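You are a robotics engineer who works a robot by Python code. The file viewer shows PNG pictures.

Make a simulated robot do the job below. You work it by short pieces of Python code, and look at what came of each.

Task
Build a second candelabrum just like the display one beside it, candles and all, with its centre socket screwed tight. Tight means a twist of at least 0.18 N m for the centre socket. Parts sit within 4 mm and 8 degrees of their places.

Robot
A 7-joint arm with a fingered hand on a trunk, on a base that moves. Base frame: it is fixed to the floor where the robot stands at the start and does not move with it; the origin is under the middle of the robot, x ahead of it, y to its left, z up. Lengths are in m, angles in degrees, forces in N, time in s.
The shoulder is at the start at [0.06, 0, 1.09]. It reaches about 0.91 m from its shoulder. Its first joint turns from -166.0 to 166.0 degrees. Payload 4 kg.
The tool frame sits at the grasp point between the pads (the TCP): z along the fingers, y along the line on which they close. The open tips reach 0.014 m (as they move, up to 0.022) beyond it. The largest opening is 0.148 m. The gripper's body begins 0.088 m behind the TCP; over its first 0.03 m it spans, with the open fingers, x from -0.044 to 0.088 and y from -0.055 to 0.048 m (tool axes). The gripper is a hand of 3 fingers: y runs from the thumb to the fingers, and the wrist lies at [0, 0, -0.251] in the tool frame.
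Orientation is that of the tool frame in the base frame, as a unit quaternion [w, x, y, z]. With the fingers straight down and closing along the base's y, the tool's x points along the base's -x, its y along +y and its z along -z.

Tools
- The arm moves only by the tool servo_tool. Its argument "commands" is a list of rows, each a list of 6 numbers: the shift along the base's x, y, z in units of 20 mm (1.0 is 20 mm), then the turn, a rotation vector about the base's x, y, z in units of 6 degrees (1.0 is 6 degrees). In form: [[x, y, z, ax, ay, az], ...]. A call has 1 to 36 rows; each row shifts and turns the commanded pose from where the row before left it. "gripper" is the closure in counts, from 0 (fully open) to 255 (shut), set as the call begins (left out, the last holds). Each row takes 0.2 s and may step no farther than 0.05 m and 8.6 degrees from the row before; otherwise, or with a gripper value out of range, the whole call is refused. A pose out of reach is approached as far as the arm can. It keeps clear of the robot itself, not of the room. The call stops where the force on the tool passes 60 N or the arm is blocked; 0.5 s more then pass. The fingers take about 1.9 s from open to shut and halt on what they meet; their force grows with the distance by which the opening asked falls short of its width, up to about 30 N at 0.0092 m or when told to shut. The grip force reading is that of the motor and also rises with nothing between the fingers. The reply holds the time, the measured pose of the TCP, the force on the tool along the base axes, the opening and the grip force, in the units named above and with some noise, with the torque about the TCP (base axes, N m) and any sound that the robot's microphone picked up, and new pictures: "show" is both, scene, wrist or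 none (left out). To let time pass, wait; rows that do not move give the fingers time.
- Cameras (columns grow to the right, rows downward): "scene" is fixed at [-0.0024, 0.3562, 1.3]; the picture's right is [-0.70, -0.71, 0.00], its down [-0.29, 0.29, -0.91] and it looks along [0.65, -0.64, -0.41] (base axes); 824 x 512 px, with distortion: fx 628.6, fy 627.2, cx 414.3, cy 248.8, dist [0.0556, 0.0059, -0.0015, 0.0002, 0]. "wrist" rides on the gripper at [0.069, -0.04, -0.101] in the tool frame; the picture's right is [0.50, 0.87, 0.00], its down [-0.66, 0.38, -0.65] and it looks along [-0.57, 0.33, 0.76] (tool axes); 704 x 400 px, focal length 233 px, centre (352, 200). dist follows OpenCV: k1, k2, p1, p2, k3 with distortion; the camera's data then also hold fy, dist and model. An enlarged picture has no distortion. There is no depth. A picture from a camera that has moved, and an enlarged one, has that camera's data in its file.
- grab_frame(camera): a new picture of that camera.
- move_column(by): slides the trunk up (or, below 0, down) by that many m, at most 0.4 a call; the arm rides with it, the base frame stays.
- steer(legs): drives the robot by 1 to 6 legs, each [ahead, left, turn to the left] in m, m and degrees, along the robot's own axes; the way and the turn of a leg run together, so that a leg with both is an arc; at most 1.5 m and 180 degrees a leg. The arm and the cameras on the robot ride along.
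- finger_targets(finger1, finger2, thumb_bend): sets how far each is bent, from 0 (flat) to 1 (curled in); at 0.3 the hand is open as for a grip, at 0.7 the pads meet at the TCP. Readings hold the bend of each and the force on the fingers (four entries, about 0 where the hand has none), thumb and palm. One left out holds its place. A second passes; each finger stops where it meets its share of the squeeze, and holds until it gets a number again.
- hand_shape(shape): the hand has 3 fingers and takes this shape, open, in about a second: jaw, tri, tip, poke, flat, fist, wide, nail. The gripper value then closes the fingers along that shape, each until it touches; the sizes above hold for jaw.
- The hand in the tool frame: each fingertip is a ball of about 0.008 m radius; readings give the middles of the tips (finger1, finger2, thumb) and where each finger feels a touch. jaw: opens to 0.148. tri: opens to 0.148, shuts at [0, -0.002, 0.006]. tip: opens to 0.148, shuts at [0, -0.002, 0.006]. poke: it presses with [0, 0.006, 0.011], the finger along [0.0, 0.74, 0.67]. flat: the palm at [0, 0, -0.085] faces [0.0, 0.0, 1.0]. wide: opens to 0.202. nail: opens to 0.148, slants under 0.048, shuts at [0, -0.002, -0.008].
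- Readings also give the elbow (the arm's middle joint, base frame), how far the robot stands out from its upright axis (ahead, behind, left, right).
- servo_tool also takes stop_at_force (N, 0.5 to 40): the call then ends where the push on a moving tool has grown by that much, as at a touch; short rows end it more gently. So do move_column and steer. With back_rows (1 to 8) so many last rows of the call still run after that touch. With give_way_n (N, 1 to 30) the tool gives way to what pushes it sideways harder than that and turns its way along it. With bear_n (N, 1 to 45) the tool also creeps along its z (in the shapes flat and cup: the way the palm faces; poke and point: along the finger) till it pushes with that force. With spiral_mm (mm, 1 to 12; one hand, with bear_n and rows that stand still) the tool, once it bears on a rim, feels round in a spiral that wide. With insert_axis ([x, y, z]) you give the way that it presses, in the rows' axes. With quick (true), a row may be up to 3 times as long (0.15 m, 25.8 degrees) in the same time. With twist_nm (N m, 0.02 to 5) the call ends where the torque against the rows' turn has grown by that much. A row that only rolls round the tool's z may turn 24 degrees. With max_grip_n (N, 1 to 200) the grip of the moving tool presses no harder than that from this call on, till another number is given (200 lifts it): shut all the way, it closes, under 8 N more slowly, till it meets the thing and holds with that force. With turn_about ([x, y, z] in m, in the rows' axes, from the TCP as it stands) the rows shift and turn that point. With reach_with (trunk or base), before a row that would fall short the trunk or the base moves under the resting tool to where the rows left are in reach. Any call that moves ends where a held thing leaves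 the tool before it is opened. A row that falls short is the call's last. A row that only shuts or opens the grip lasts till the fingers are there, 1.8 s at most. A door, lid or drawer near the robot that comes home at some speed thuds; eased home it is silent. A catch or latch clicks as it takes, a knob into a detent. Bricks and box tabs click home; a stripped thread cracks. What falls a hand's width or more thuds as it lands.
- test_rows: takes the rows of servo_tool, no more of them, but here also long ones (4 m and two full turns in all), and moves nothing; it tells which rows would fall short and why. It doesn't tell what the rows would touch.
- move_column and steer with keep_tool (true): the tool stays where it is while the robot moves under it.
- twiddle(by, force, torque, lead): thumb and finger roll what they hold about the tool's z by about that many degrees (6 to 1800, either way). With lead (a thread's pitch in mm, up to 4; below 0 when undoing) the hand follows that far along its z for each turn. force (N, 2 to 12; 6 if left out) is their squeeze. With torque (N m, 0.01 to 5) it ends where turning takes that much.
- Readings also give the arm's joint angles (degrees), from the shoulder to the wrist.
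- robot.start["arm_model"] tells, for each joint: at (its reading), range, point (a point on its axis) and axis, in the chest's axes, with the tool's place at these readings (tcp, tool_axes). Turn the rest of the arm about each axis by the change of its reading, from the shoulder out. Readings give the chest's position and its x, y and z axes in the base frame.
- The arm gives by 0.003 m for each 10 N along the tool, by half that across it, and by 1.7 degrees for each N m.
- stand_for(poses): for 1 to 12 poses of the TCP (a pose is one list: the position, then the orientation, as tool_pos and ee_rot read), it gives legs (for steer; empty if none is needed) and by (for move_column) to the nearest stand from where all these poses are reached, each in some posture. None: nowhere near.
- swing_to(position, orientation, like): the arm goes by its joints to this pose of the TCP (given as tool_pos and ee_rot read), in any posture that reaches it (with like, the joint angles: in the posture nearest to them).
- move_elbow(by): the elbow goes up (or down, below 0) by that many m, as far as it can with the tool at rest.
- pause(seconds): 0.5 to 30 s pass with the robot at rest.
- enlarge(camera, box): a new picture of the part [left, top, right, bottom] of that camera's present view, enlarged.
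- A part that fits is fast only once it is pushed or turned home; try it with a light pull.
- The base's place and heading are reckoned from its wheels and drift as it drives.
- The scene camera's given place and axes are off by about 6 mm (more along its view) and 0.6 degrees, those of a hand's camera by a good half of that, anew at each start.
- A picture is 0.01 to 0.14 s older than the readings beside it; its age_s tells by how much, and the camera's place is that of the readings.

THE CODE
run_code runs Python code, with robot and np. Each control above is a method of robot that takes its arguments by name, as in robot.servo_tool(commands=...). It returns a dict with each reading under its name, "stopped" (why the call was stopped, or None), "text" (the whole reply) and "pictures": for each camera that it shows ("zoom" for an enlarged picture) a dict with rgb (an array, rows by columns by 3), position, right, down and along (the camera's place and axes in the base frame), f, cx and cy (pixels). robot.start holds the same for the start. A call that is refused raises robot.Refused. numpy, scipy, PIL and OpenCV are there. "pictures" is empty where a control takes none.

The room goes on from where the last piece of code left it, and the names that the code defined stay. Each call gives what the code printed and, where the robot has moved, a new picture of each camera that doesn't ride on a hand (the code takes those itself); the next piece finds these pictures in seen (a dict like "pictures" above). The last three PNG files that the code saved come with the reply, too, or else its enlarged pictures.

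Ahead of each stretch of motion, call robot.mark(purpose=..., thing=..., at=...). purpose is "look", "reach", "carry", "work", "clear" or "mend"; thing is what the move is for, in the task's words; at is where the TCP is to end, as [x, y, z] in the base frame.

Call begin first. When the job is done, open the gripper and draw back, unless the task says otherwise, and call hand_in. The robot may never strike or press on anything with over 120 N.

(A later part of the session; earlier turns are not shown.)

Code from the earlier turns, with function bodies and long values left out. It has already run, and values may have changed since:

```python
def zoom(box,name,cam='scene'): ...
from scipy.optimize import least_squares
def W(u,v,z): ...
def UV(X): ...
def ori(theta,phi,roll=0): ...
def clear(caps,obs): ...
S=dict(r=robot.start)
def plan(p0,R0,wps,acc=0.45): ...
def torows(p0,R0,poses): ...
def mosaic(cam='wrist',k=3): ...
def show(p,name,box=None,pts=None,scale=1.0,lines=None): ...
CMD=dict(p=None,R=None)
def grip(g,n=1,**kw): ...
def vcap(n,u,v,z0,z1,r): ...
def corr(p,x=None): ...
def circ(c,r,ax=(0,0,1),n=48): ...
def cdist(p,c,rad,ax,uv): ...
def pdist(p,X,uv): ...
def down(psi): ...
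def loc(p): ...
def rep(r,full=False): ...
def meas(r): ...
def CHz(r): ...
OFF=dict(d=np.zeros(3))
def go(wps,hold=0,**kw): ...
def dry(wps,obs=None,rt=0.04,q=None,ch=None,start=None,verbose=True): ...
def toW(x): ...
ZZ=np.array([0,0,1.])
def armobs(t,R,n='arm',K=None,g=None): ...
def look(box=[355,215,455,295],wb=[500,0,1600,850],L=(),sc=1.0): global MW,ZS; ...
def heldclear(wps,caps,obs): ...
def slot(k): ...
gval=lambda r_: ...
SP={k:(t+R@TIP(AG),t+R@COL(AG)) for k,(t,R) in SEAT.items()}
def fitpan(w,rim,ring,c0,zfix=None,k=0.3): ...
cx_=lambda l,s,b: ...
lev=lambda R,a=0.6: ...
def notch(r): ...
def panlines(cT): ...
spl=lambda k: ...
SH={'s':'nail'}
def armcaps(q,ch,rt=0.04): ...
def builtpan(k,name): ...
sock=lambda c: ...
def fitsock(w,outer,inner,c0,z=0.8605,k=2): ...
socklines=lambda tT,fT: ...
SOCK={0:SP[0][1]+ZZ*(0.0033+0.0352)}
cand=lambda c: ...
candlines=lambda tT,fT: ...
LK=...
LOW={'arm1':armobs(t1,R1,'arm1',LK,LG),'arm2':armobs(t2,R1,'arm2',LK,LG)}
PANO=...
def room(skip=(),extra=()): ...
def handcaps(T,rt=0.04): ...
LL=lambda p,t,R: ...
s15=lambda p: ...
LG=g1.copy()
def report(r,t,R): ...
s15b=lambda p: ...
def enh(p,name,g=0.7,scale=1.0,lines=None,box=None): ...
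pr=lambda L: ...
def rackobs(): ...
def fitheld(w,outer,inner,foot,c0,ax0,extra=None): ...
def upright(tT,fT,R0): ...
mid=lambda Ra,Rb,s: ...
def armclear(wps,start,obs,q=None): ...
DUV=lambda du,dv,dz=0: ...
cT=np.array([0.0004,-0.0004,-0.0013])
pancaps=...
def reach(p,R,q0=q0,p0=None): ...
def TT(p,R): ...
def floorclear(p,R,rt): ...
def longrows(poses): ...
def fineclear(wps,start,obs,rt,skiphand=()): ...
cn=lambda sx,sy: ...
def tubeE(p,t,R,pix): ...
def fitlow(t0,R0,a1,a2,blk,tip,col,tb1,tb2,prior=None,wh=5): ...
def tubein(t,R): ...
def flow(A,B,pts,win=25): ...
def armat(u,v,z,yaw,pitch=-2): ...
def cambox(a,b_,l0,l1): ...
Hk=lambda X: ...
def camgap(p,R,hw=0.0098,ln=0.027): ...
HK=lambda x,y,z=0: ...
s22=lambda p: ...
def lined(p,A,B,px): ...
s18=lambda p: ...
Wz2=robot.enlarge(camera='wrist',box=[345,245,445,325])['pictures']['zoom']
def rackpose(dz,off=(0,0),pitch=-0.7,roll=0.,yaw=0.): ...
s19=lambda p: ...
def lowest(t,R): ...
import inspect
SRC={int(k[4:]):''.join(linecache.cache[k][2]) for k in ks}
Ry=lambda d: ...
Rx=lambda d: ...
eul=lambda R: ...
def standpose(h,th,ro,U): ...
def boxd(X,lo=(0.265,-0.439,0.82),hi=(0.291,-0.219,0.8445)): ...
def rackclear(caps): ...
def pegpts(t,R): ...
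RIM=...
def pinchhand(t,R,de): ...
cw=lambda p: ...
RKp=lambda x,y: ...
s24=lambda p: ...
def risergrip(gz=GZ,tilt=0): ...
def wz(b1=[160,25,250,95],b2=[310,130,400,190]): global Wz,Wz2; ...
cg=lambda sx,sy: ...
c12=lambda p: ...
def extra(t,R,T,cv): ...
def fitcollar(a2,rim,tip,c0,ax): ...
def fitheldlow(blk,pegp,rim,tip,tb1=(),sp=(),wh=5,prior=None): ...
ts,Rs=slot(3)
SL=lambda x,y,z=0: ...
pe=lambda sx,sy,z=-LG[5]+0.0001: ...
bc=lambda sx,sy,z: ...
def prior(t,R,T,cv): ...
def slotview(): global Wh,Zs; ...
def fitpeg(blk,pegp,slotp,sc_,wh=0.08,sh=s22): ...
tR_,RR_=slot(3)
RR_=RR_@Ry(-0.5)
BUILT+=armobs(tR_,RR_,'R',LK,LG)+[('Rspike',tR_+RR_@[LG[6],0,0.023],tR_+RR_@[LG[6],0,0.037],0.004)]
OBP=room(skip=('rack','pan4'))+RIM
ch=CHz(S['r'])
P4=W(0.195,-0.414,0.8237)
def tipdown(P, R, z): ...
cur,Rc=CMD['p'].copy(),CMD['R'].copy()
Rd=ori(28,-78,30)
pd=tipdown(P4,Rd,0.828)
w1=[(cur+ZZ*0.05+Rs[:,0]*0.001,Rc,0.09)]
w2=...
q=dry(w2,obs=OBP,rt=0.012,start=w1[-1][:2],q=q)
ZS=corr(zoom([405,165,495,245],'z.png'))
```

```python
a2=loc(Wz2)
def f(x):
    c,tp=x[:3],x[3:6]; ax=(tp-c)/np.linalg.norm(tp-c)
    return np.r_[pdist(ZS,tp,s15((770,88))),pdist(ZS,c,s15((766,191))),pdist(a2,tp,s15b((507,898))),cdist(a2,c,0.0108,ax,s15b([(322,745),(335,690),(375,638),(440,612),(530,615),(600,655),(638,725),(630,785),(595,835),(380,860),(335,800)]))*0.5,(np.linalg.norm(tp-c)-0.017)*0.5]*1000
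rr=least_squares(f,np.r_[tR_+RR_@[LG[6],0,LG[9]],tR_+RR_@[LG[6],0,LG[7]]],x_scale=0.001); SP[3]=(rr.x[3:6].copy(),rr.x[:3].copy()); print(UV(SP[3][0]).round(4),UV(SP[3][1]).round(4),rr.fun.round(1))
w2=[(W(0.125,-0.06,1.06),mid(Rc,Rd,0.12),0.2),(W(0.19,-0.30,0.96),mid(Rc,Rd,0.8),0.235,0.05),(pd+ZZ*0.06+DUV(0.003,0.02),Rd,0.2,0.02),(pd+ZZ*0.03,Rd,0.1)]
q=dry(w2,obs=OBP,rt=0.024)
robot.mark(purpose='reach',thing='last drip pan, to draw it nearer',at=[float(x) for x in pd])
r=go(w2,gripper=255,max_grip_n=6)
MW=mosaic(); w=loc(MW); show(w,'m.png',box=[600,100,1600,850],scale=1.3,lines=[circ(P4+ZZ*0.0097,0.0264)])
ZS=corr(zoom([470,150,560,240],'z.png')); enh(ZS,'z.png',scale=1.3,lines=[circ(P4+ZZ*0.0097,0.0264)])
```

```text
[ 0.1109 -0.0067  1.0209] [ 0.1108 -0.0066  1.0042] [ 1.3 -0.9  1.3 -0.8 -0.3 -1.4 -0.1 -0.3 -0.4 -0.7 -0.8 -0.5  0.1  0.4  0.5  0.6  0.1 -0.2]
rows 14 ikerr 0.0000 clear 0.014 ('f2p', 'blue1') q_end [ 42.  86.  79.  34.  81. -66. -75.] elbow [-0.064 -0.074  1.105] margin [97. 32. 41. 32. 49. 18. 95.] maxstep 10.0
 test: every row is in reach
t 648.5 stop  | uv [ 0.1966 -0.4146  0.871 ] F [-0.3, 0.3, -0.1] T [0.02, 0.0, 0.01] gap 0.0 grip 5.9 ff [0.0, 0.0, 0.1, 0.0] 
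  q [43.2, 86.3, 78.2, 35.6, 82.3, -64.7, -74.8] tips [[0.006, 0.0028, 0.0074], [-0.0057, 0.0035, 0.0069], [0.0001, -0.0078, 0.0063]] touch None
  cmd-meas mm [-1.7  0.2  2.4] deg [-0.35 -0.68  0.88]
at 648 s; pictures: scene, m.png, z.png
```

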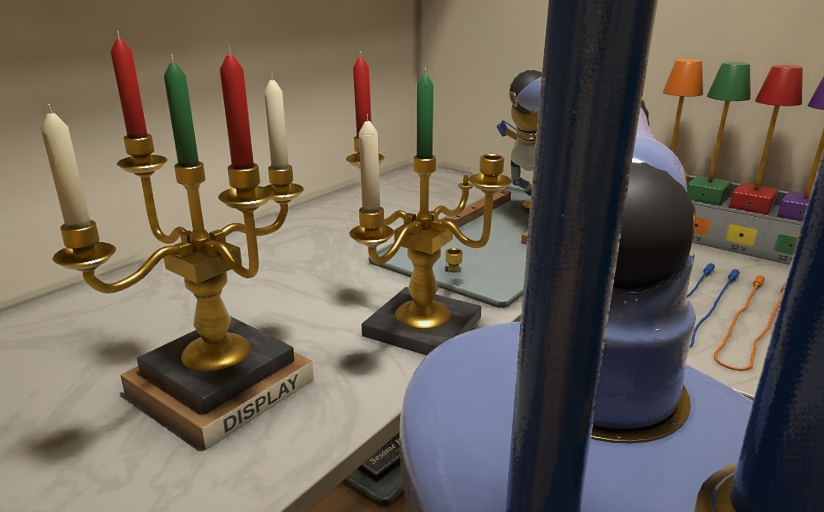

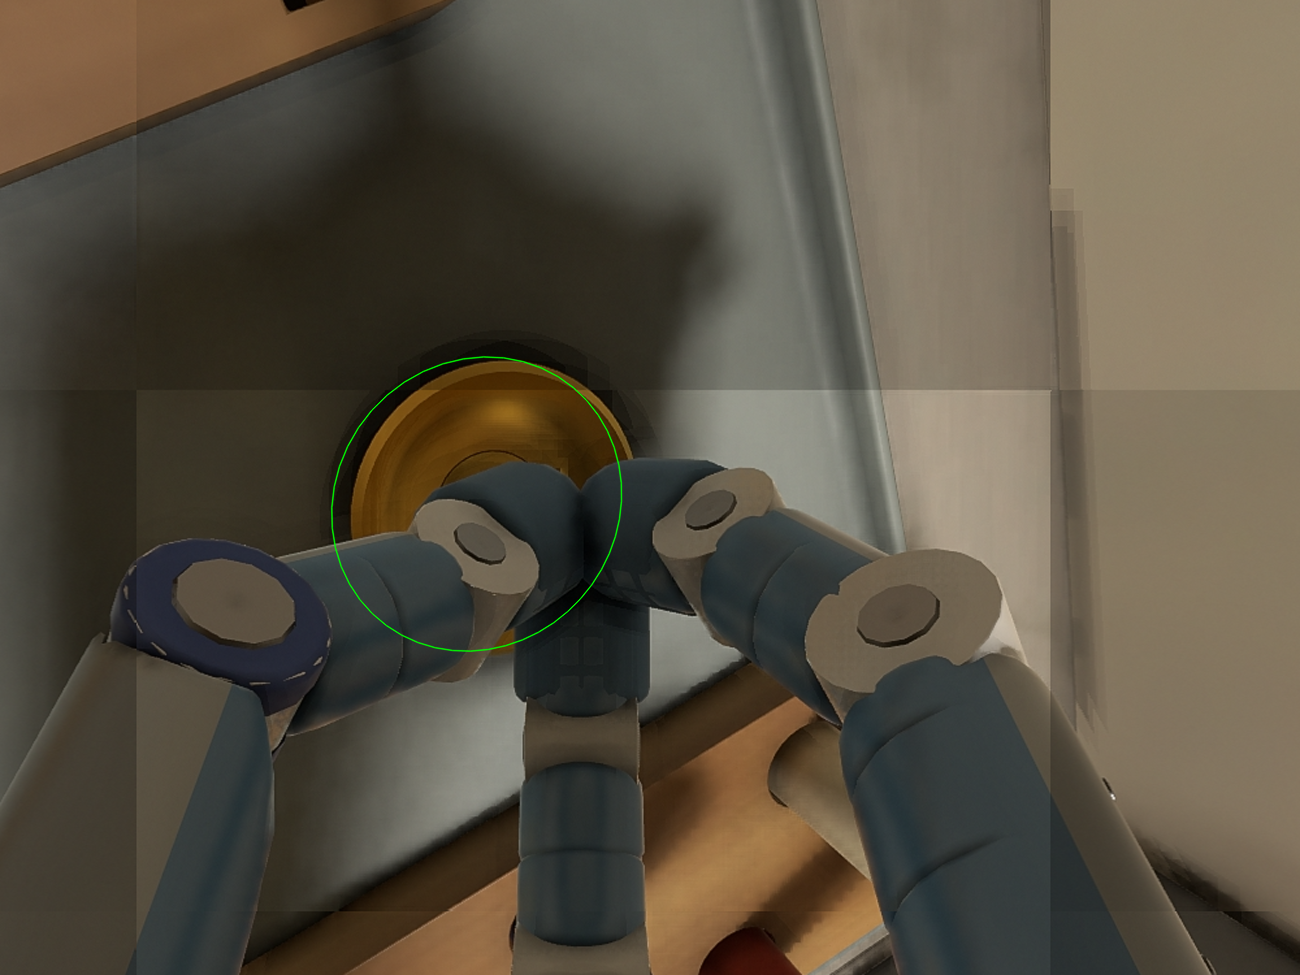

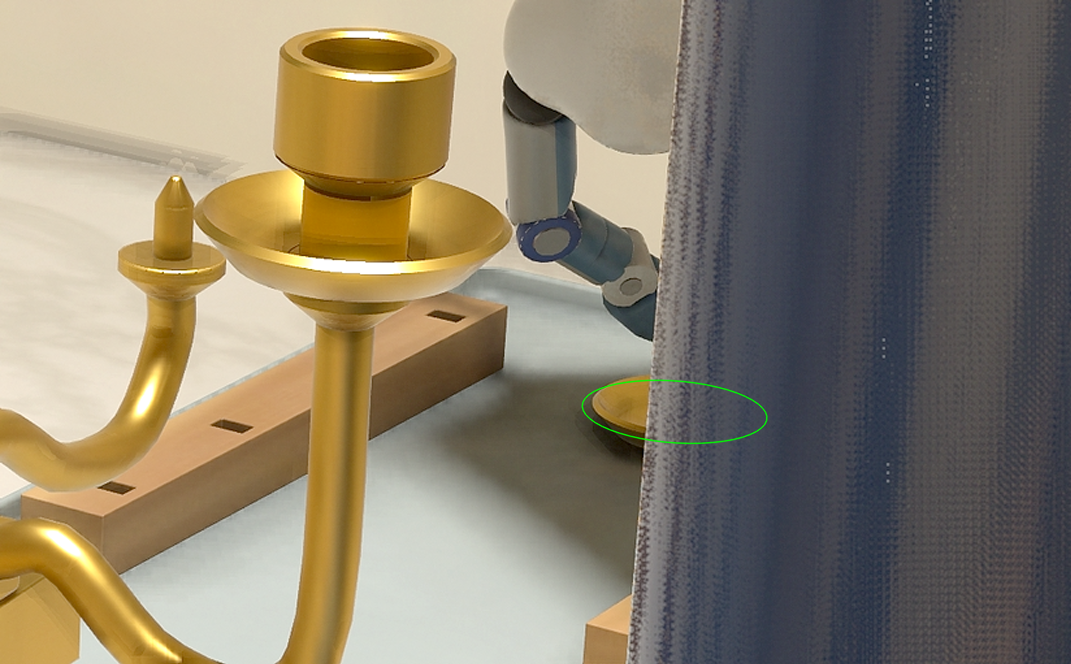

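```python
rim=cx_([(352,520),(358,475),(385,425),(430,383),(470,366),(510,360),(555,370),(600,402),(632,452),(505,654)],1.3,(600,100))
f=lambda x:np.r_[cdist(w,x,0.0264,ZZ,rim),(x[2]-0.8334)*0.1]*1000
rr=least_squares(f,P4+ZZ*0.0097,x_scale=0.001); c4=rr.x; print(UV(c4).round(4),rr.fun.round(1))
pd=tipdown(c4+DUV(0.0004,-0.002),Rd,c4[2]-0.0058)
r=go([(pd+ZZ*0.007,Rd,0.05)])
r=go([(pd-ZZ*0.003,Rd,0.012)],stop_at_force=1.8); print(UV(pd),[x and UV(toW(x)).round(4) for x in (r.get('touch') or [])])
MW=mosaic(); w=loc(MW); show(w,'m.png',box=[700,250,1400,800],scale=1.6,lines=[circ(c4,0.0264)])
ZS=corr(zoom([500,180,545,220],'z.png')); enh(ZS,'z.png',scale=1.2,lines=[circ(c4,0.0264)])
```

```text
[ 0.1933 -0.4164  0.8348] [-0.1  0.  -0.2  0.1  0.1  0.3  0.  -0.3  0.   0.2  0.1]
t 649.6 stop  | uv [ 0.1954 -0.4204  0.8493] F [-0.5, 0.8, 0.6] T [-0.01, 0.01, 0.01] gap 0.0 grip 6.0 ff [0.0, 0.1, 0.0, 0.0] 
  q [41.8, 88.5, 77.7, 32.2, 82.1, -62.8, -75.8] tips [[0.006, 0.0028, 0.0074], [-0.0057, 0.0035, 0.0069], [0.0001, -0.0078, 0.0063]] touch None
  cmd-meas mm [-1.3  0.8  2.4] deg [-0.41 -0.77  0.46]
t 650.9 stop stopped in row 4: the force on the tool changed by as much as was asked; the commanded pos | uv [ 0.1952 -0.4196  0.844 ] F [0.5, 0.2, -0.4] T [-0.02, 0.01, -0.02] gap 0.0 grip 6.2 ff [0.0, 0.1, 0.1, 0.0] 
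  q [41.9, 88.9, 77.4, 32.5, 81.9, -62.3, -75.3] tips [[0.006, 0.0028, 0.0074], [-0.0057, 0.0035, 0.0069], [0.0001, -0.0078, 0.0063]] touch None
  stopped at [ 0.1939 -0.4188  0.8466] short of the end by mm [ 0.   0.  -5.4]
[ 0.1939 -0.4188  0.8442] []
at 651 s; pictures: scene, m.png, z.png
```

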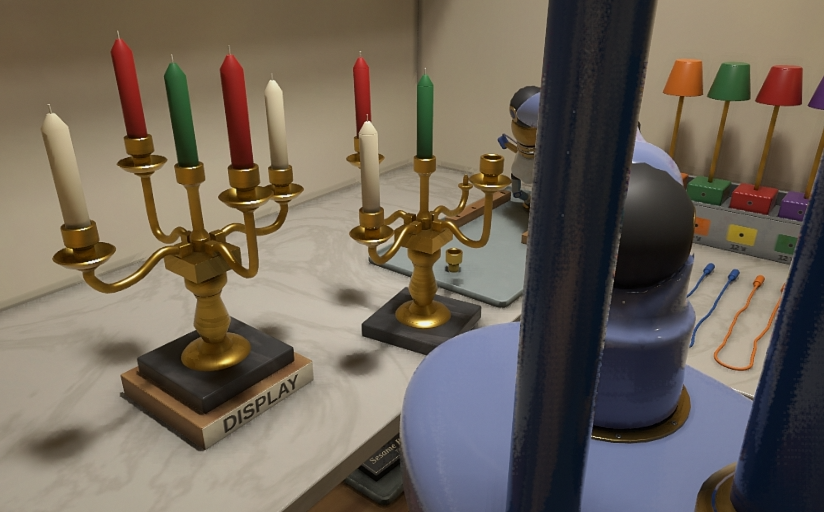

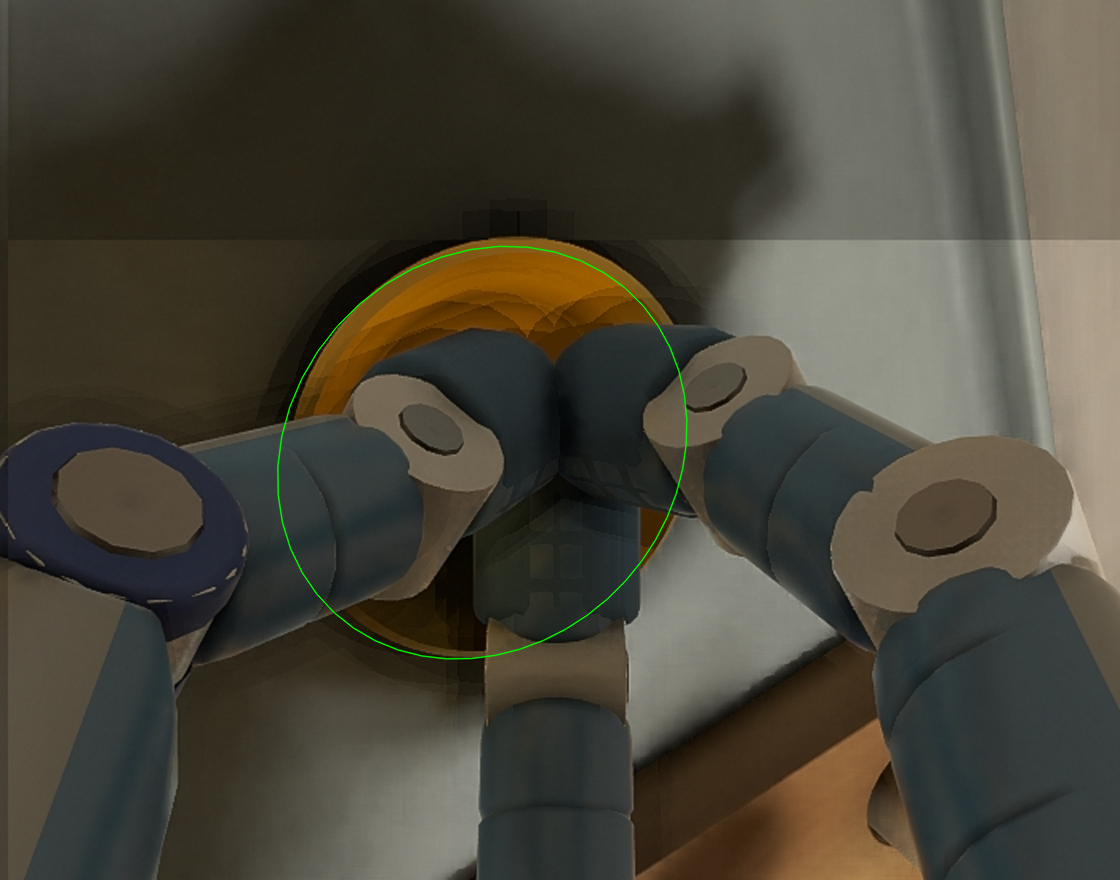

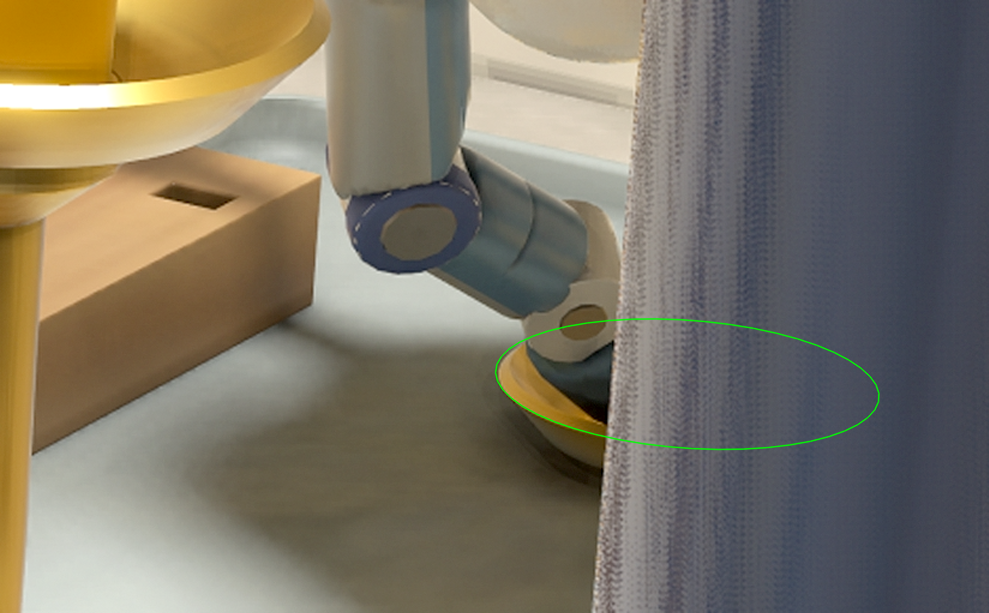

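```python
cur,Rc=CMD['p'].copy(),CMD['R'].copy(); Re=ori(15,-78,30); P4n=W(0.186,-0.255,0.8237)
dz=tipdown(P4n,Re,0)[2]-tipdown(P4n,Rd,0)[2]; pe_=np.r_[tipdown(P4n,Re,0)[:2],cur[2]+dz]; print(dz)
wd=[(cur+DUV(0,0.012),Rc,0.025,0.004),(pe_,Re,0.06)]
q=dry(wd,obs=OBP,rt=0.008)
robot.mark(purpose='work',thing='last drip pan, drawn nearer on the tray',at=[float(x) for x in pe_])
poses=plan(cur,Rc,wd); rows=[[0]*6]*4+torows(cur,Rc,poses); print(len(rows))
r=rep(robot.servo_tool(commands=rows,bear_n=2)); CMD['p']=meas(r)+OFF['d']; CMD['R']=Re; print(r['stopped'],(CMD['p']-pe_)*1000)
MW=mosaic(); w=loc(MW); show(w,'m.png',box=[600,150,1500,850],scale=1.3,lines=[circ(P4n+ZZ*0.011,0.0264)])
ZS=corr(zoom([465,190,545,260],'z.png')); enh(ZS,'z.png',scale=1.3,lines=[circ(P4n+ZZ*0.011,0.0264)])
```

```text
-0.0003578385858470576
rows 16 ikerr 0.0000 clear 0.0181 ('palmrim', 'blue1') q_end [ 55.  82.  79.  74.  87. -76. -50.] elbow [-0.135 -0.095  1.131] margin [109.  30.  68.  33.  77.  39.  98.] maxstep 4.0
 test: every row is in reach
20
t 655.4 stop  | uv [ 0.1879 -0.2611  0.8418] F [0.9, -3.1, 11.2] T [-0.11, 0.05, -0.05] gap 0.0 grip 6.0 ff [0.0, 0.0, 0.0, 0.1] 
  q [54.8, 81.5, 76.6, 73.9, 87.0, -73.1, -50.4] tips [[0.0069, 0.0044, 0.0075], [-0.0033, 0.005, 0.0067], [0.0, -0.0053, 0.0057]] touch None
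None [ 1.7877 -4.3149 -2.1048]
at 655 s; pictures: scene, m.png, z.png
```

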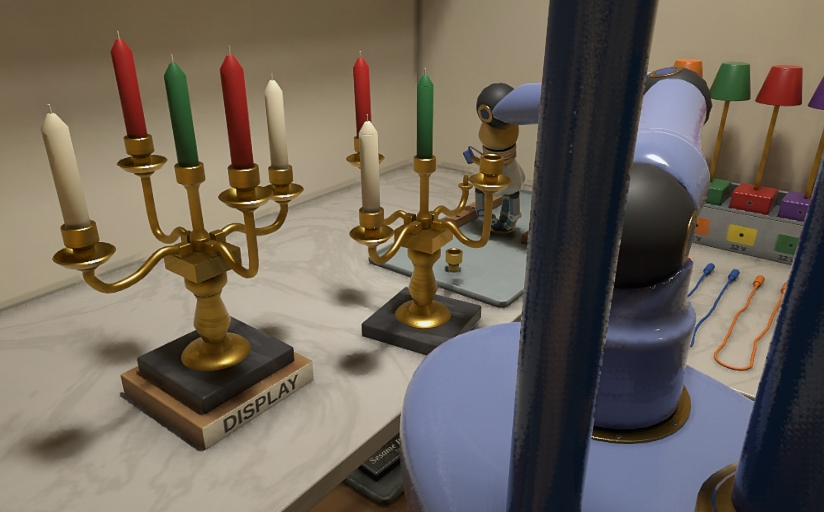

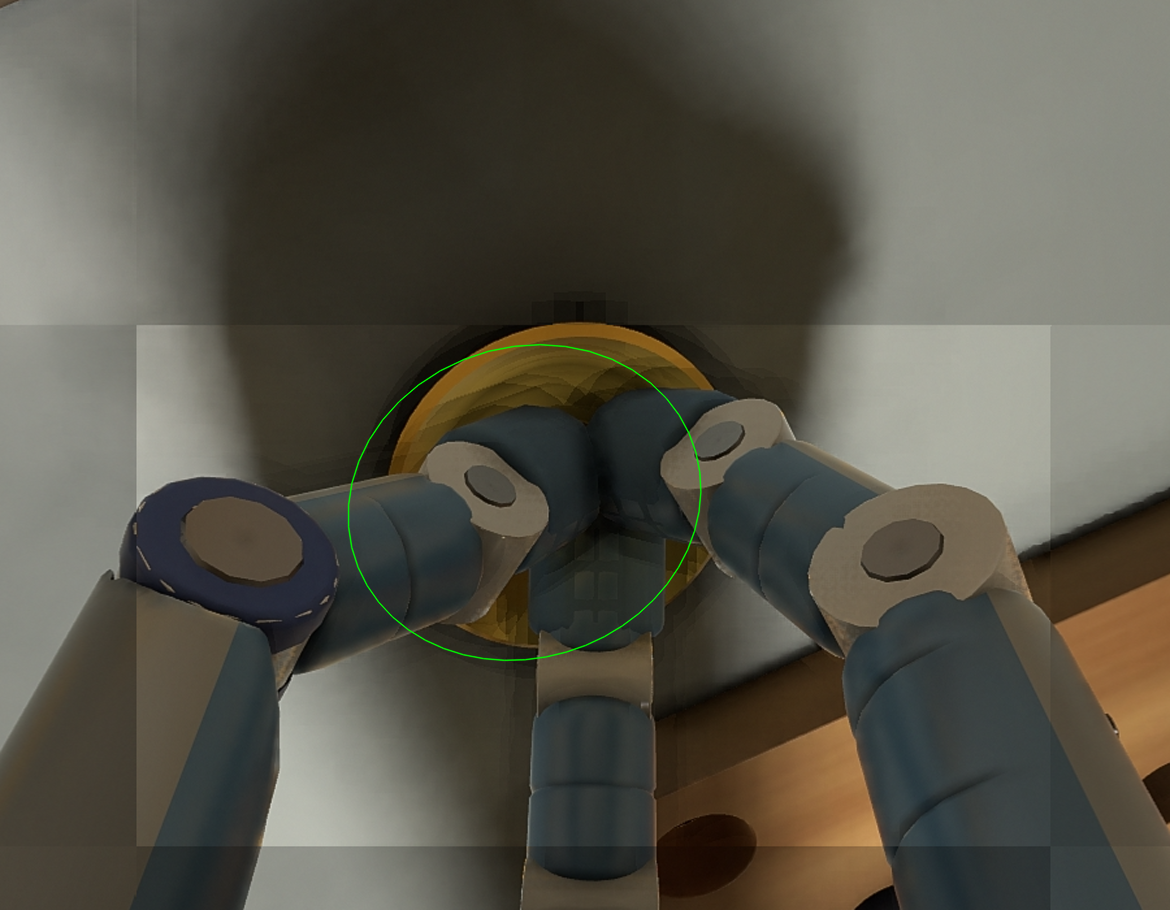

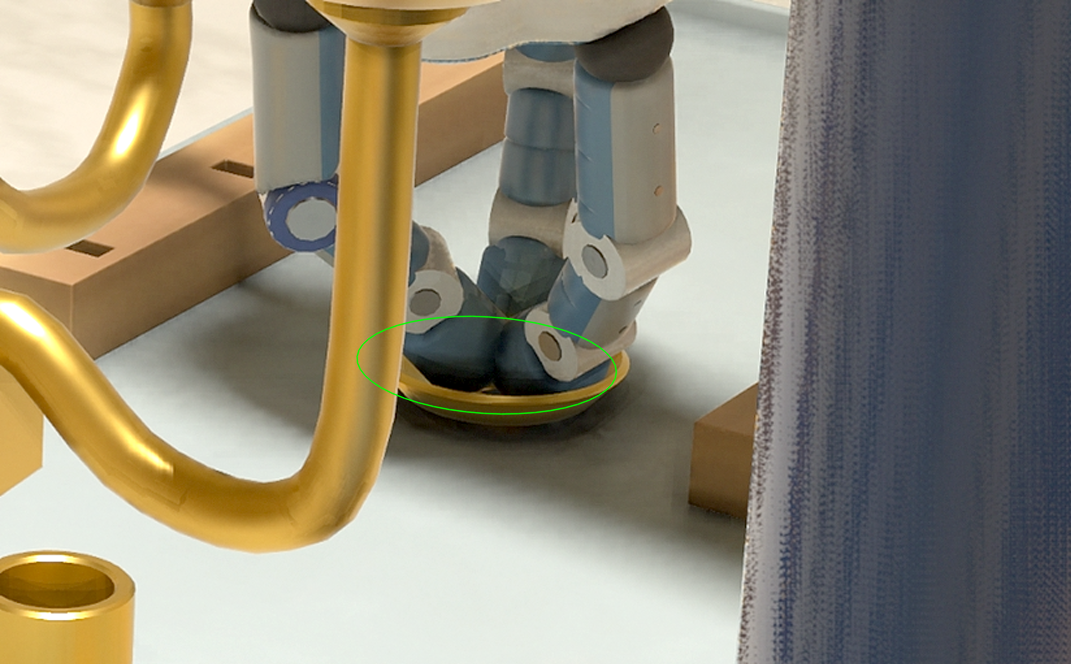

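```python
c4=W(0.1875,-0.2625,0.8345); Rg=lev(down(-78)); cur=CMD['p'].copy()
w1=[(cur+ZZ*0.016,CMD['R'],0.05,0.006),(c4+ZZ*0.056,Rg,0.13)]
SH['s']='nail'; q=dry(w1,obs=OBP,rt=0.008); print('open hand',clear(handcaps(TT(*w1[-1][:2]),0.082),OBP)); q=dry([(c4+ZZ*0.03,Rg),(c4-ZZ*0.004,Rg)],obs=OBP,rt=0.0375,start=w1[-1][:2],q=q)
robot.mark(purpose='reach',thing='last drip pan',at=[float(x) for x in c4])
r=go(w1); CMD['p']=meas(r)+OFF['d']
r=rep(robot.hand_shape(shape='nail'))
r=go([(c4+ZZ*0.03,Rg,0.025)],gripper=gval(0.037),max_grip_n=7)
MW=mosaic(); w=loc(MW); show(w,'m.png',box=[650,150,1450,800],scale=1.6,lines=[circ(c4,0.0264)])
ZS=corr(zoom([475,205,535,250],'z.png')); enh(ZS,'z.png',scale=1.3,lines=[circ(c4,0.0264)])
```

```text
rows 11 ikerr 0.0000 clear 0.026 ('f2m', 'crack') q_end [ 46.  82.  82.  47. 102. -89. -40.] elbow [-0.084 -0.079  1.135] margin [109.  36.  65.  45.  62.  26. 121.] maxstep 3.0
 test: every row is in reach
open hand (np.float64(0.0319), 'th', 'arack')
rows 4 ikerr 0.0000 clear 0.0142 ('thm', 'arack') q_end [ 46.  86.  80.  48. 100. -84. -39.] elbow [-0.085 -0.083  1.105] margin [118.  32.  66.  46.  62.  27. 132.] maxstep 2.0
t 658.1 stop  | uv [ 0.1879 -0.2634  0.8823] F [-0.6, -0.3, -0.1] T [0.02, -0.02, 0.02] gap 0.0 grip 6.1 ff [0.0, 0.1, 0.0, 0.0] 
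  q [47.0, 81.7, 80.7, 49.4, 102.4, -87.0, -39.3] tips [[0.006, 0.0039, 0.0063], [-0.0049, 0.005, 0.0077], [0.0003, -0.0061, 0.006]] touch None
  cmd-meas mm [-1.   0.8  8.3] deg [-0.62 -0.83  0.15]
t 659.0 stop  | uv [ 0.1883 -0.2634  0.882 ] F [0.3, -0.3, -0.5] T [-0.02, 0.0, 0.03] gap 0.1386 grip 0.0 ff [0.0, 0.0, 0.0, 0.1] 
  q [46.9, 81.7, 80.6, 49.4, 102.4, -87.0, -39.3] tips [[0.0677, 0.0393, 0.0071], [-0.0677, 0.0391, 0.0076], [0.0001, -0.0777, 0.0073]] touch None
t 660.6 stop  | uv [ 0.1887 -0.2627  0.8628] F [-0.2, -0.3, -0.7] T [-0.01, 0.01, -0.04] gap 0.0766 grip 0.1 ff [0.0, 0.1, 0.0, 0.1] 
  q [46.9, 83.2, 79.8, 49.7, 101.8, -85.3, -39.2] tips [[0.0342, 0.0205, 0.0017], [-0.035, 0.0203, 0.002], [-0.0004, -0.052, 0.006]] touch None
  cmd-meas mm [-1.5  0.3  1.8] deg [-0.7  -0.76  0.18]
at 661 s; pictures: scene, m.png, z.png
```

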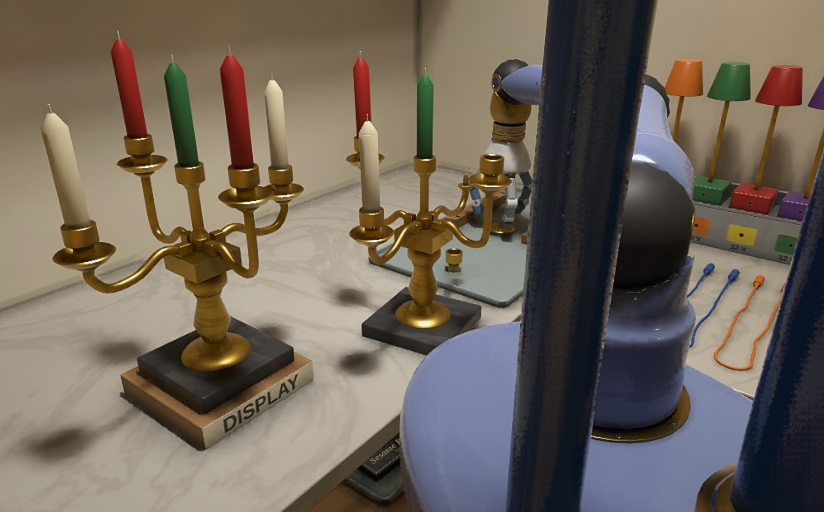

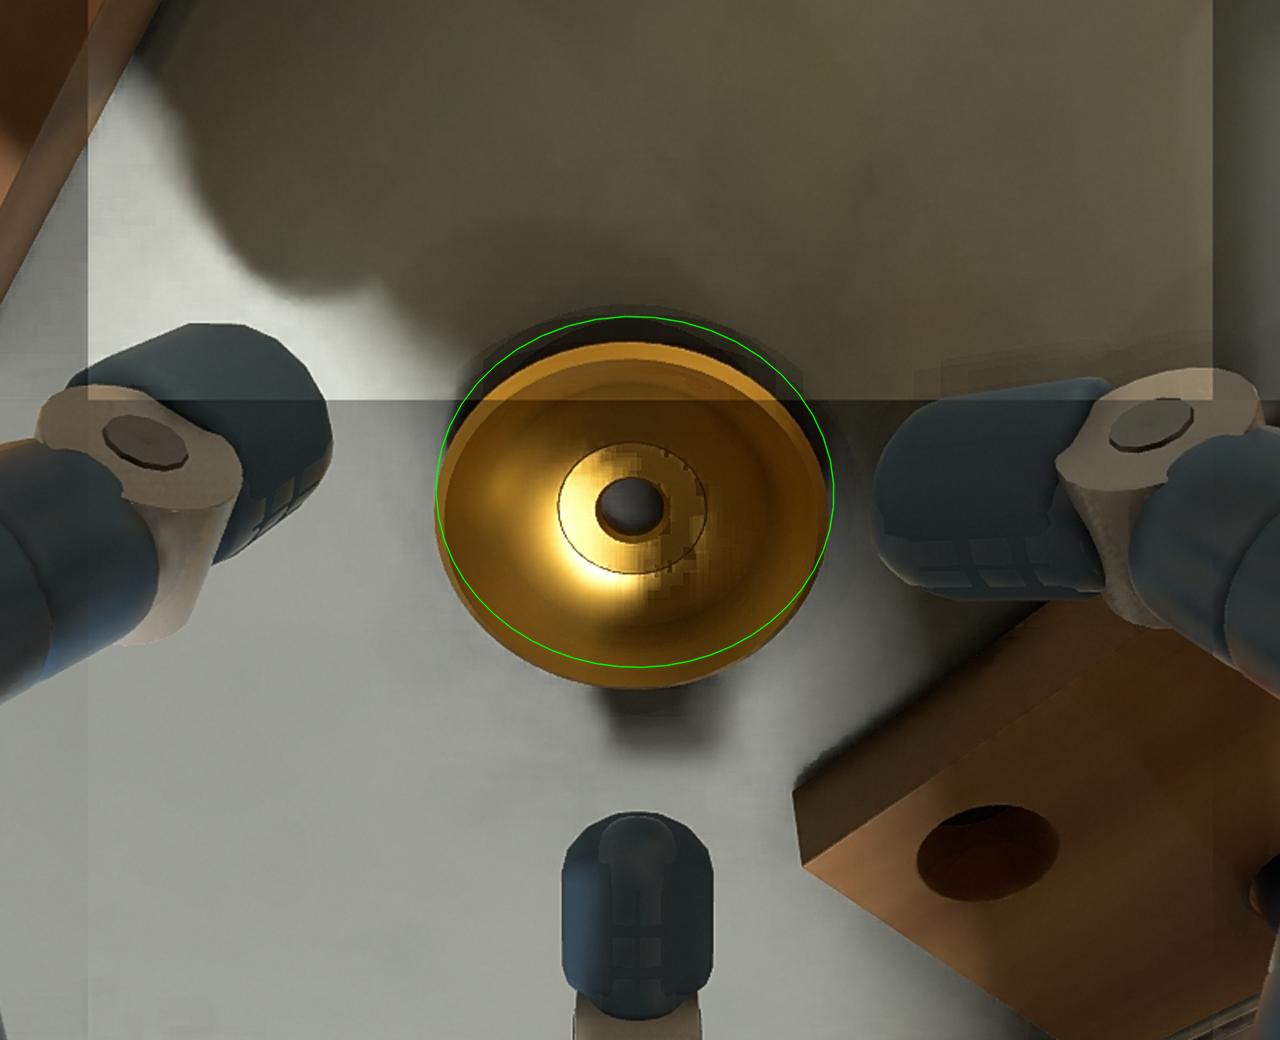

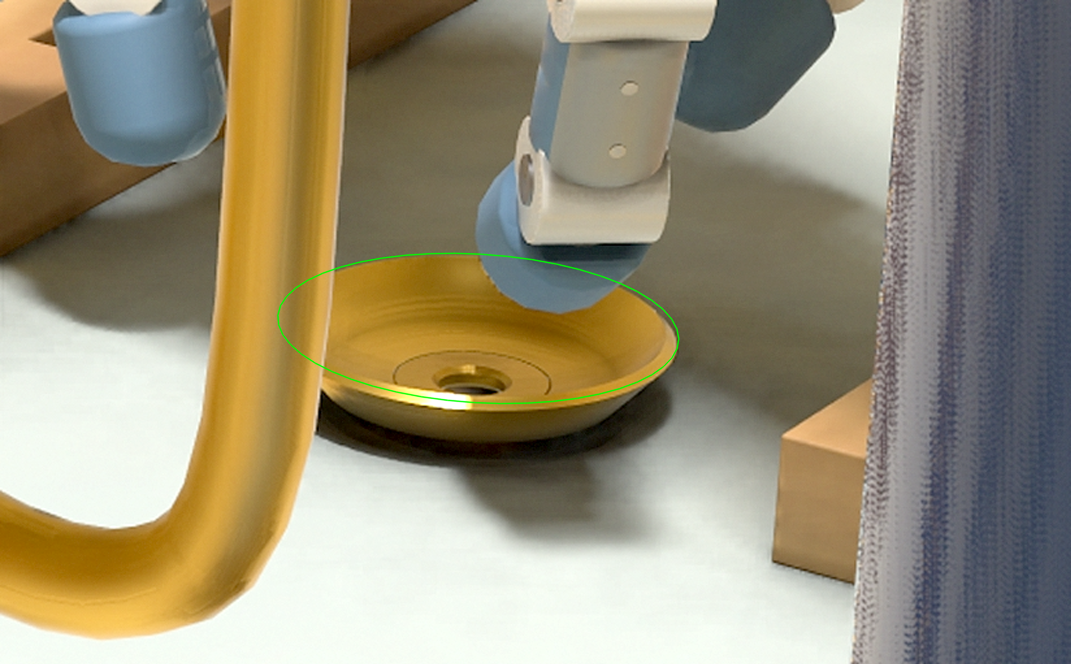

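```python
B_=[650,150]
rim=cx_([(435,515),(445,462),(480,407),(545,360),(632,342),(715,358),(782,404),(819,460),(829,515),(815,580),(770,637),(705,677),(635,689),(560,676),(495,637),(450,580)],1.6,B_)
ring=cx_([(558,507),(580,461),(632,442),(685,461),(707,507),(686,554),(632,574),(579,554)],1.6,B_)
c4=fitpan(w,rim,ring,c4,zfix=0.8345)
g4=c4-ZZ*0.0008+DUV(0.0002,0)
r=go([(g4+ZZ*0.018,Rg,0.05,0.005),(g4+ZZ*0.003,Rg,0.03)],stop_at_force=3)
MW=mosaic(); show(loc(MW),'m.png',box=[600,250,1500,900],scale=1.4,lines=[circ(c4,0.0264)])
```

```text
pan edge centre [ 0.1859 -0.2602  0.8355] [-0.  -0.2 -0.3 -0.   0.1  0.2  0.1  0.1 -0.1 -0.1 -0.2  0.3  0.4  0.3  0.1  0.1 -0.   0.1  0.2  0.1 -0.1 -0.3 -0.1 -0.   0.3]
t 662.4 stop  | uv [ 0.1884 -0.2604  0.8351] F [0.2, 0.9, 0.4] T [-0.01, 0.0, 0.02] gap 0.0572 grip 0.1 ff [0.0, 0.1, 0.0, 0.1] 
  q [47.5, 85.3, 78.5, 51.2, 100.9, -82.7, -38.2] tips [[0.0313, 0.0198, -0.0021], [-0.0329, 0.018, -0.0025], [0.0001, -0.0371, -0.0027]] touch None
  cmd-meas mm [-1.7  0.2  3.3] deg [-0.81 -0.83  0.17]
at 662 s; pictures: scene, m.png
```

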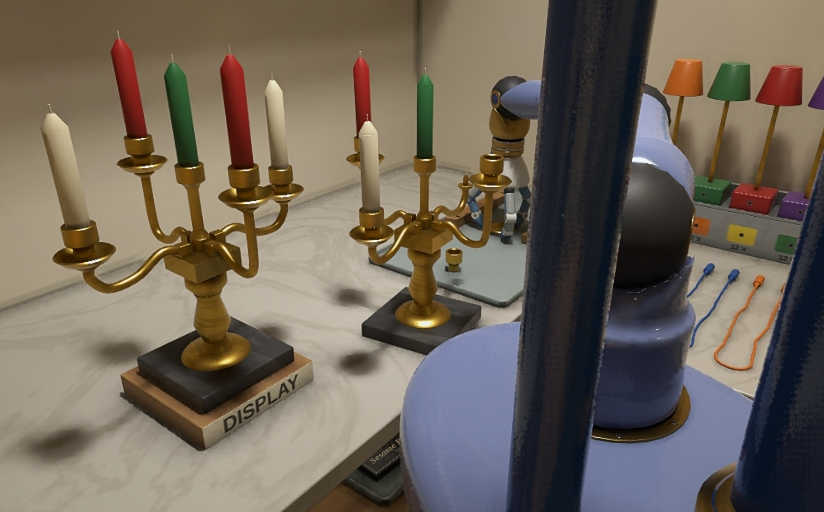

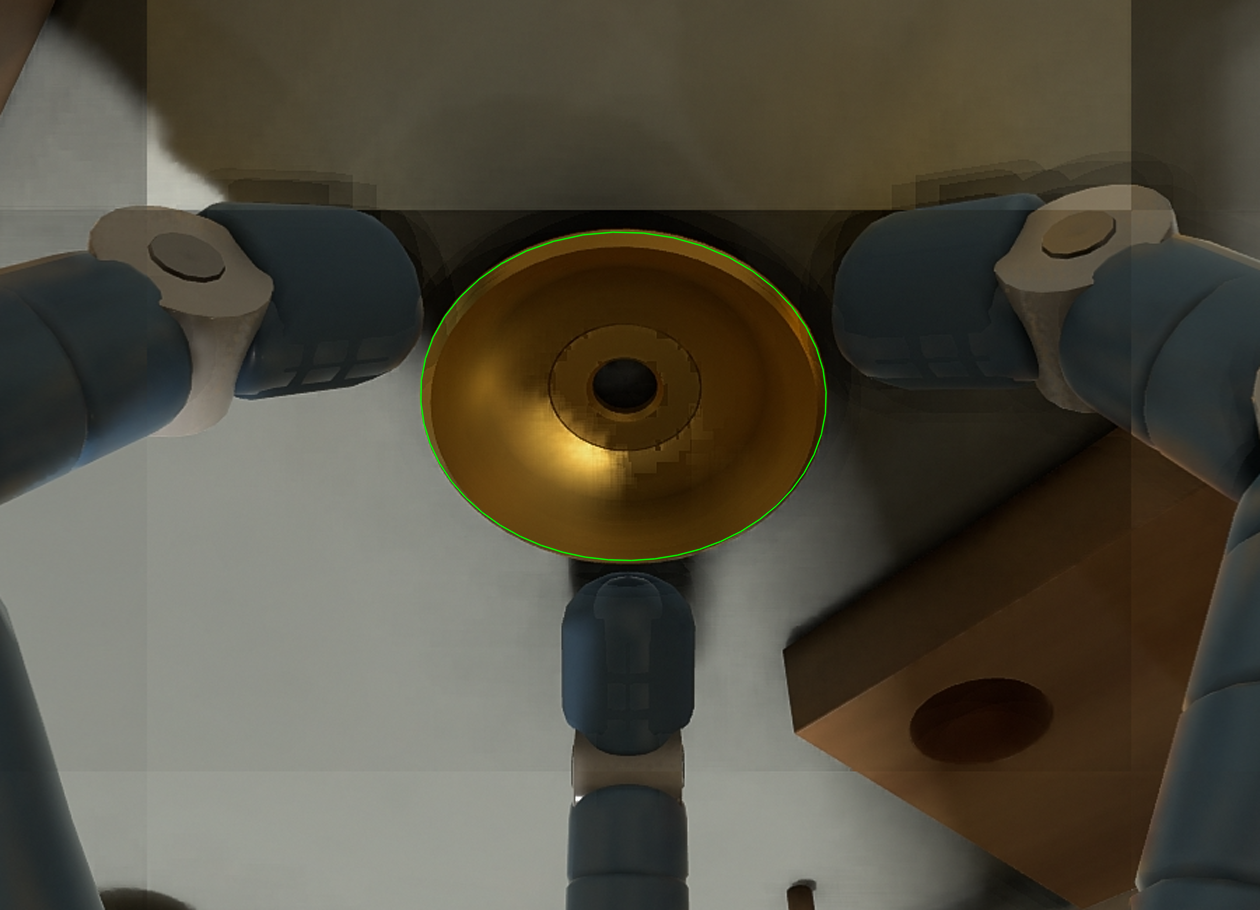

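```python
cc=toW([0.0003,-0.0003,0.0020]); g4=cc-ZZ*0.0009
r=go([(g4,Rg,0.03)])
r=grip(gval(0.026),n=1,max_grip_n=7); notch(r)
tz=[t_[2] for t_ in (r.get('touch') or []) if t_]
if len(tz)==3 and max(tz)<0.002 and min(tz)>-0.003:
    r=go([(g4-ZZ*0.0028,Rg,0.01)],hold=2,stop_at_force=6); notch(r)
MW=mosaic(); show(loc(MW),'m.png',box=[600,250,1500,900],scale=1.2,lines=panlines(cT))
```

```text
t 662.9 stop  | uv [ 0.1875 -0.2616  0.831 ] F [0.5, -0.8, -0.4] T [0.0, 0.01, 0.0] gap 0.0572 grip 0.0 ff [0.0, 0.1, 0.0, 0.0] 
  q [47.4, 85.5, 78.4, 51.1, 100.8, -82.5, -38.3] tips [[0.0313, 0.0198, -0.0021], [-0.0329, 0.018, -0.0025], [0.0001, -0.0371, -0.0027]] touch None
  cmd-meas mm [-1.5  0.6  3.3] deg [-0.81 -0.8   0.15]
t 664.0 stop  | uv [ 0.1875 -0.2615  0.8313] F [-0.27, 0.12, 0.61] T [0.0, 0.02, 0.04] gap 0.0464 grip 7.1 ff [4.0, 4.5, 2.8, 0.0] 
  q [47.4, 85.5, 78.4, 51.1, 100.8, -82.5, -38.3] tips [[0.0242, 0.014, -0.0086], [-0.0252, 0.014, -0.009], [-0.0002, -0.0313, -0.0073]] touch [[0.0217, 0.0129, -0.0018], [-0.0208, 0.0126, -0.0018], [-0.0005, -0.0251, -0.001]]
  tip r 28.0 z -8.6 touch r 25.2 z -1.8  angle -68
  tip r 28.8 z -9.0 touch r 24.3 z -1.8  angle -58
  tip r 31.3 z -7.3 touch r 25.1 z -1.0  angle -45
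t 665.0 stop  | uv [ 0.1875 -0.2615  0.831 ] F [-1.02, -0.28, 4.95] T [0.04, -0.02, 0.01] gap 0.0457 grip 7.1 ff [6.3, 7.6, 5.6, 0.0] 
  q [47.4, 85.6, 78.4, 51.1, 100.8, -82.4, -38.4] tips [[0.0253, 0.0142, -0.0071], [-0.0252, 0.014, -0.009], [-0.0002, -0.0313, -0.0073]] touch [[0.0213, 0.0122, -0.0023], [-0.0199, 0.0132, -0.0019], [-0.0003, -0.0262, -0.002]]
  cmd-meas mm [-1.6  0.4  0.9] deg [-0.78 -0.91  0.14]
  tip r 29.0 z -7.1 touch r 24.5 z -2.3  angle -47
  tip r 28.8 z -9.0 touch r 23.9 z -1.9  angle -55
  tip r 31.3 z -7.3 touch r 26.2 z -2.0  angle -46
at 665 s; pictures: scene, m.png
```

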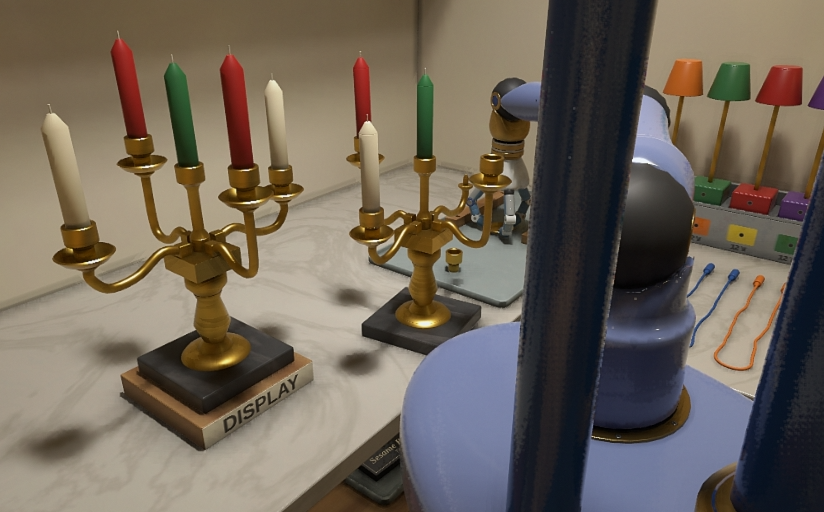

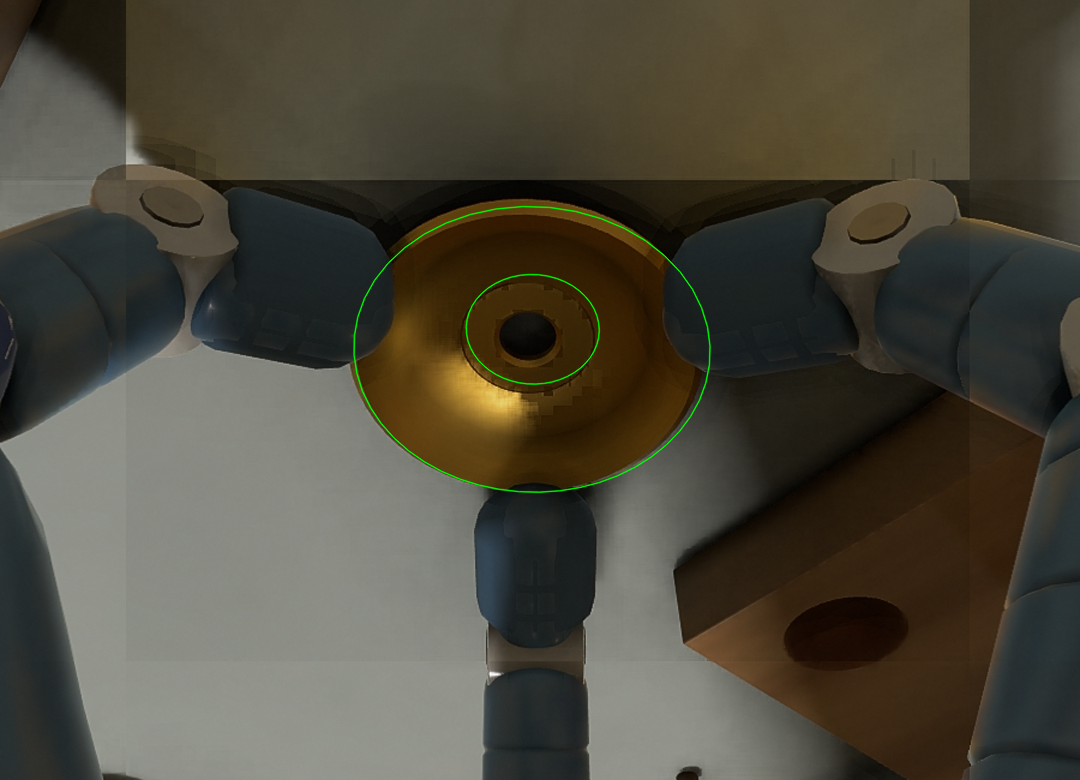

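```python
PANO.pop('pan4',None); OB=room(skip=('rack',))+RIM
cT=np.array([0.0007,-0.0011,-0.0013]); cur=CMD['p'].copy()
RA=lev(down(-135)); hov=SP[3][0]+ZZ*(0.008+0.0095)-RA@cT
wps=[(cur+DUV(0.001,0.004,0.032),Rg,0.045,0.01),(cur+DUV(-0.01,0.04,0.12),mid(Rg,RA,0.2),0.18),(hov+DUV(0.015,-0.06,0.025),mid(Rg,RA,0.9),0.2,0.03),(hov+ZZ*0.012,RA,0.1,0.008),(hov,RA,0.06)]
q=dry(wps,obs=OB,rt=0.03); heldclear(wps,pancaps,[o for o in OB if o[0] not in('crack',)]); armclear(wps,(cur,Rg),OB); dry([(hov-ZZ*0.026,RA)],obs=OB,rt=0.039,start=(hov,RA),q=q)
robot.mark(purpose='carry',thing='last drip pan to the right arm',at=[float(x) for x in hov-ZZ*0.025])
r=go(wps[:1]); notch(r)
tz=[t_[2] for t_ in (r.get('touch') or []) if t_]
if len(tz)==3 and max(tz)<0.0005 and not r['stopped']:
    r=go(wps[1:]); notch(r)
MW,ZS=look(box=[440,150,500,205],wb=[750,350,1350,800],L=panlines(cT)+spl(3),sc=1.8)
```

```text
rows 18 ikerr 0.0000 clear 0.0198 ('f2m', 'crack') q_end [ 71.  52.  98. 110. 127. -84.  55.] elbow [-0.215 -0.033  1.3  ] margin [ 93.  33.  49.  37.  36.  24. 117.] maxstep 10.0
 test: every row is in reach
 held clear (np.float64(0.0071), 'panb', 'R')
  arm links (np.float64(0.0704), 'wrist', 'Ccandle')
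rows 2 ikerr 0.0000 clear 0.0206 ('f1', 'Rcollar') q_end [ 70.  54.  95. 112. 125. -81.  57.] elbow [-0.213 -0.039  1.291] margin [ 93.  64.  51.  35.  38.  33. 115.] maxstep 1.0
t 666.2 stop  | uv [ 0.1887 -0.2567  0.8631] F [-0.2, 0.1, -0.8] T [0.02, 0.02, 0.01] gap 0.0457 grip 7.1 ff [7.4, 7.7, 2.6, 0.1] 
  q [47.7, 82.8, 79.3, 52.1, 102.2, -84.7, -37.6] tips [[0.0249, 0.014, -0.0091], [-0.0252, 0.014, -0.009], [-0.0003, -0.0321, -0.0051]] touch [[0.0219, 0.0133, -0.0021], [-0.0203, 0.011, -0.0015], [-0.0017, -0.0255, -0.0008]]
  cmd-meas mm [-1.6  0.6  2.1] deg [-0.71 -0.73  0.17]
  tip r 28.6 z -9.1 touch r 25.6 z -2.1  angle -67
  tip r 28.8 z -9.0 touch r 23.1 z -1.5  angle -53
  tip r 32.1 z -5.1 touch r 25.6 z -0.8  angle -33
t 669.6 stop  | uv [ 0.1115 -0.0042  1.0339] F [-0.6, 0.2, 0.1] T [-0.01, 0.0, -0.01] gap 0.042 grip 6.8 ff [8.9, 8.4, 1.5, 0.0] 
  q [70.2, 53.6, 97.7, 110.0, 125.3, -84.2, 56.5] tips [[0.0249, 0.014, -0.0091], [-0.0252, 0.014, -0.009], [-0.0003, -0.0321, -0.0051]] touch [[0.0202, 0.0125, -0.0018], [-0.0212, 0.0134, -0.0023], [-0.0001, -0.0263, 0.0004]]
  cmd-meas mm [-1.1 -0.5  3.7] deg [-0.96  0.09  0.31]
  tip r 28.6 z -9.1 touch r 23.8 z -1.8  angle -57
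  tip r 28.8 z -9.0 touch r 25.1 z -2.3  angle -61
  tip r 32.1 z -5.1 touch r 26.3 z 0.4  angle -43
at 670 s; pictures: scene, m.png, z.png
```

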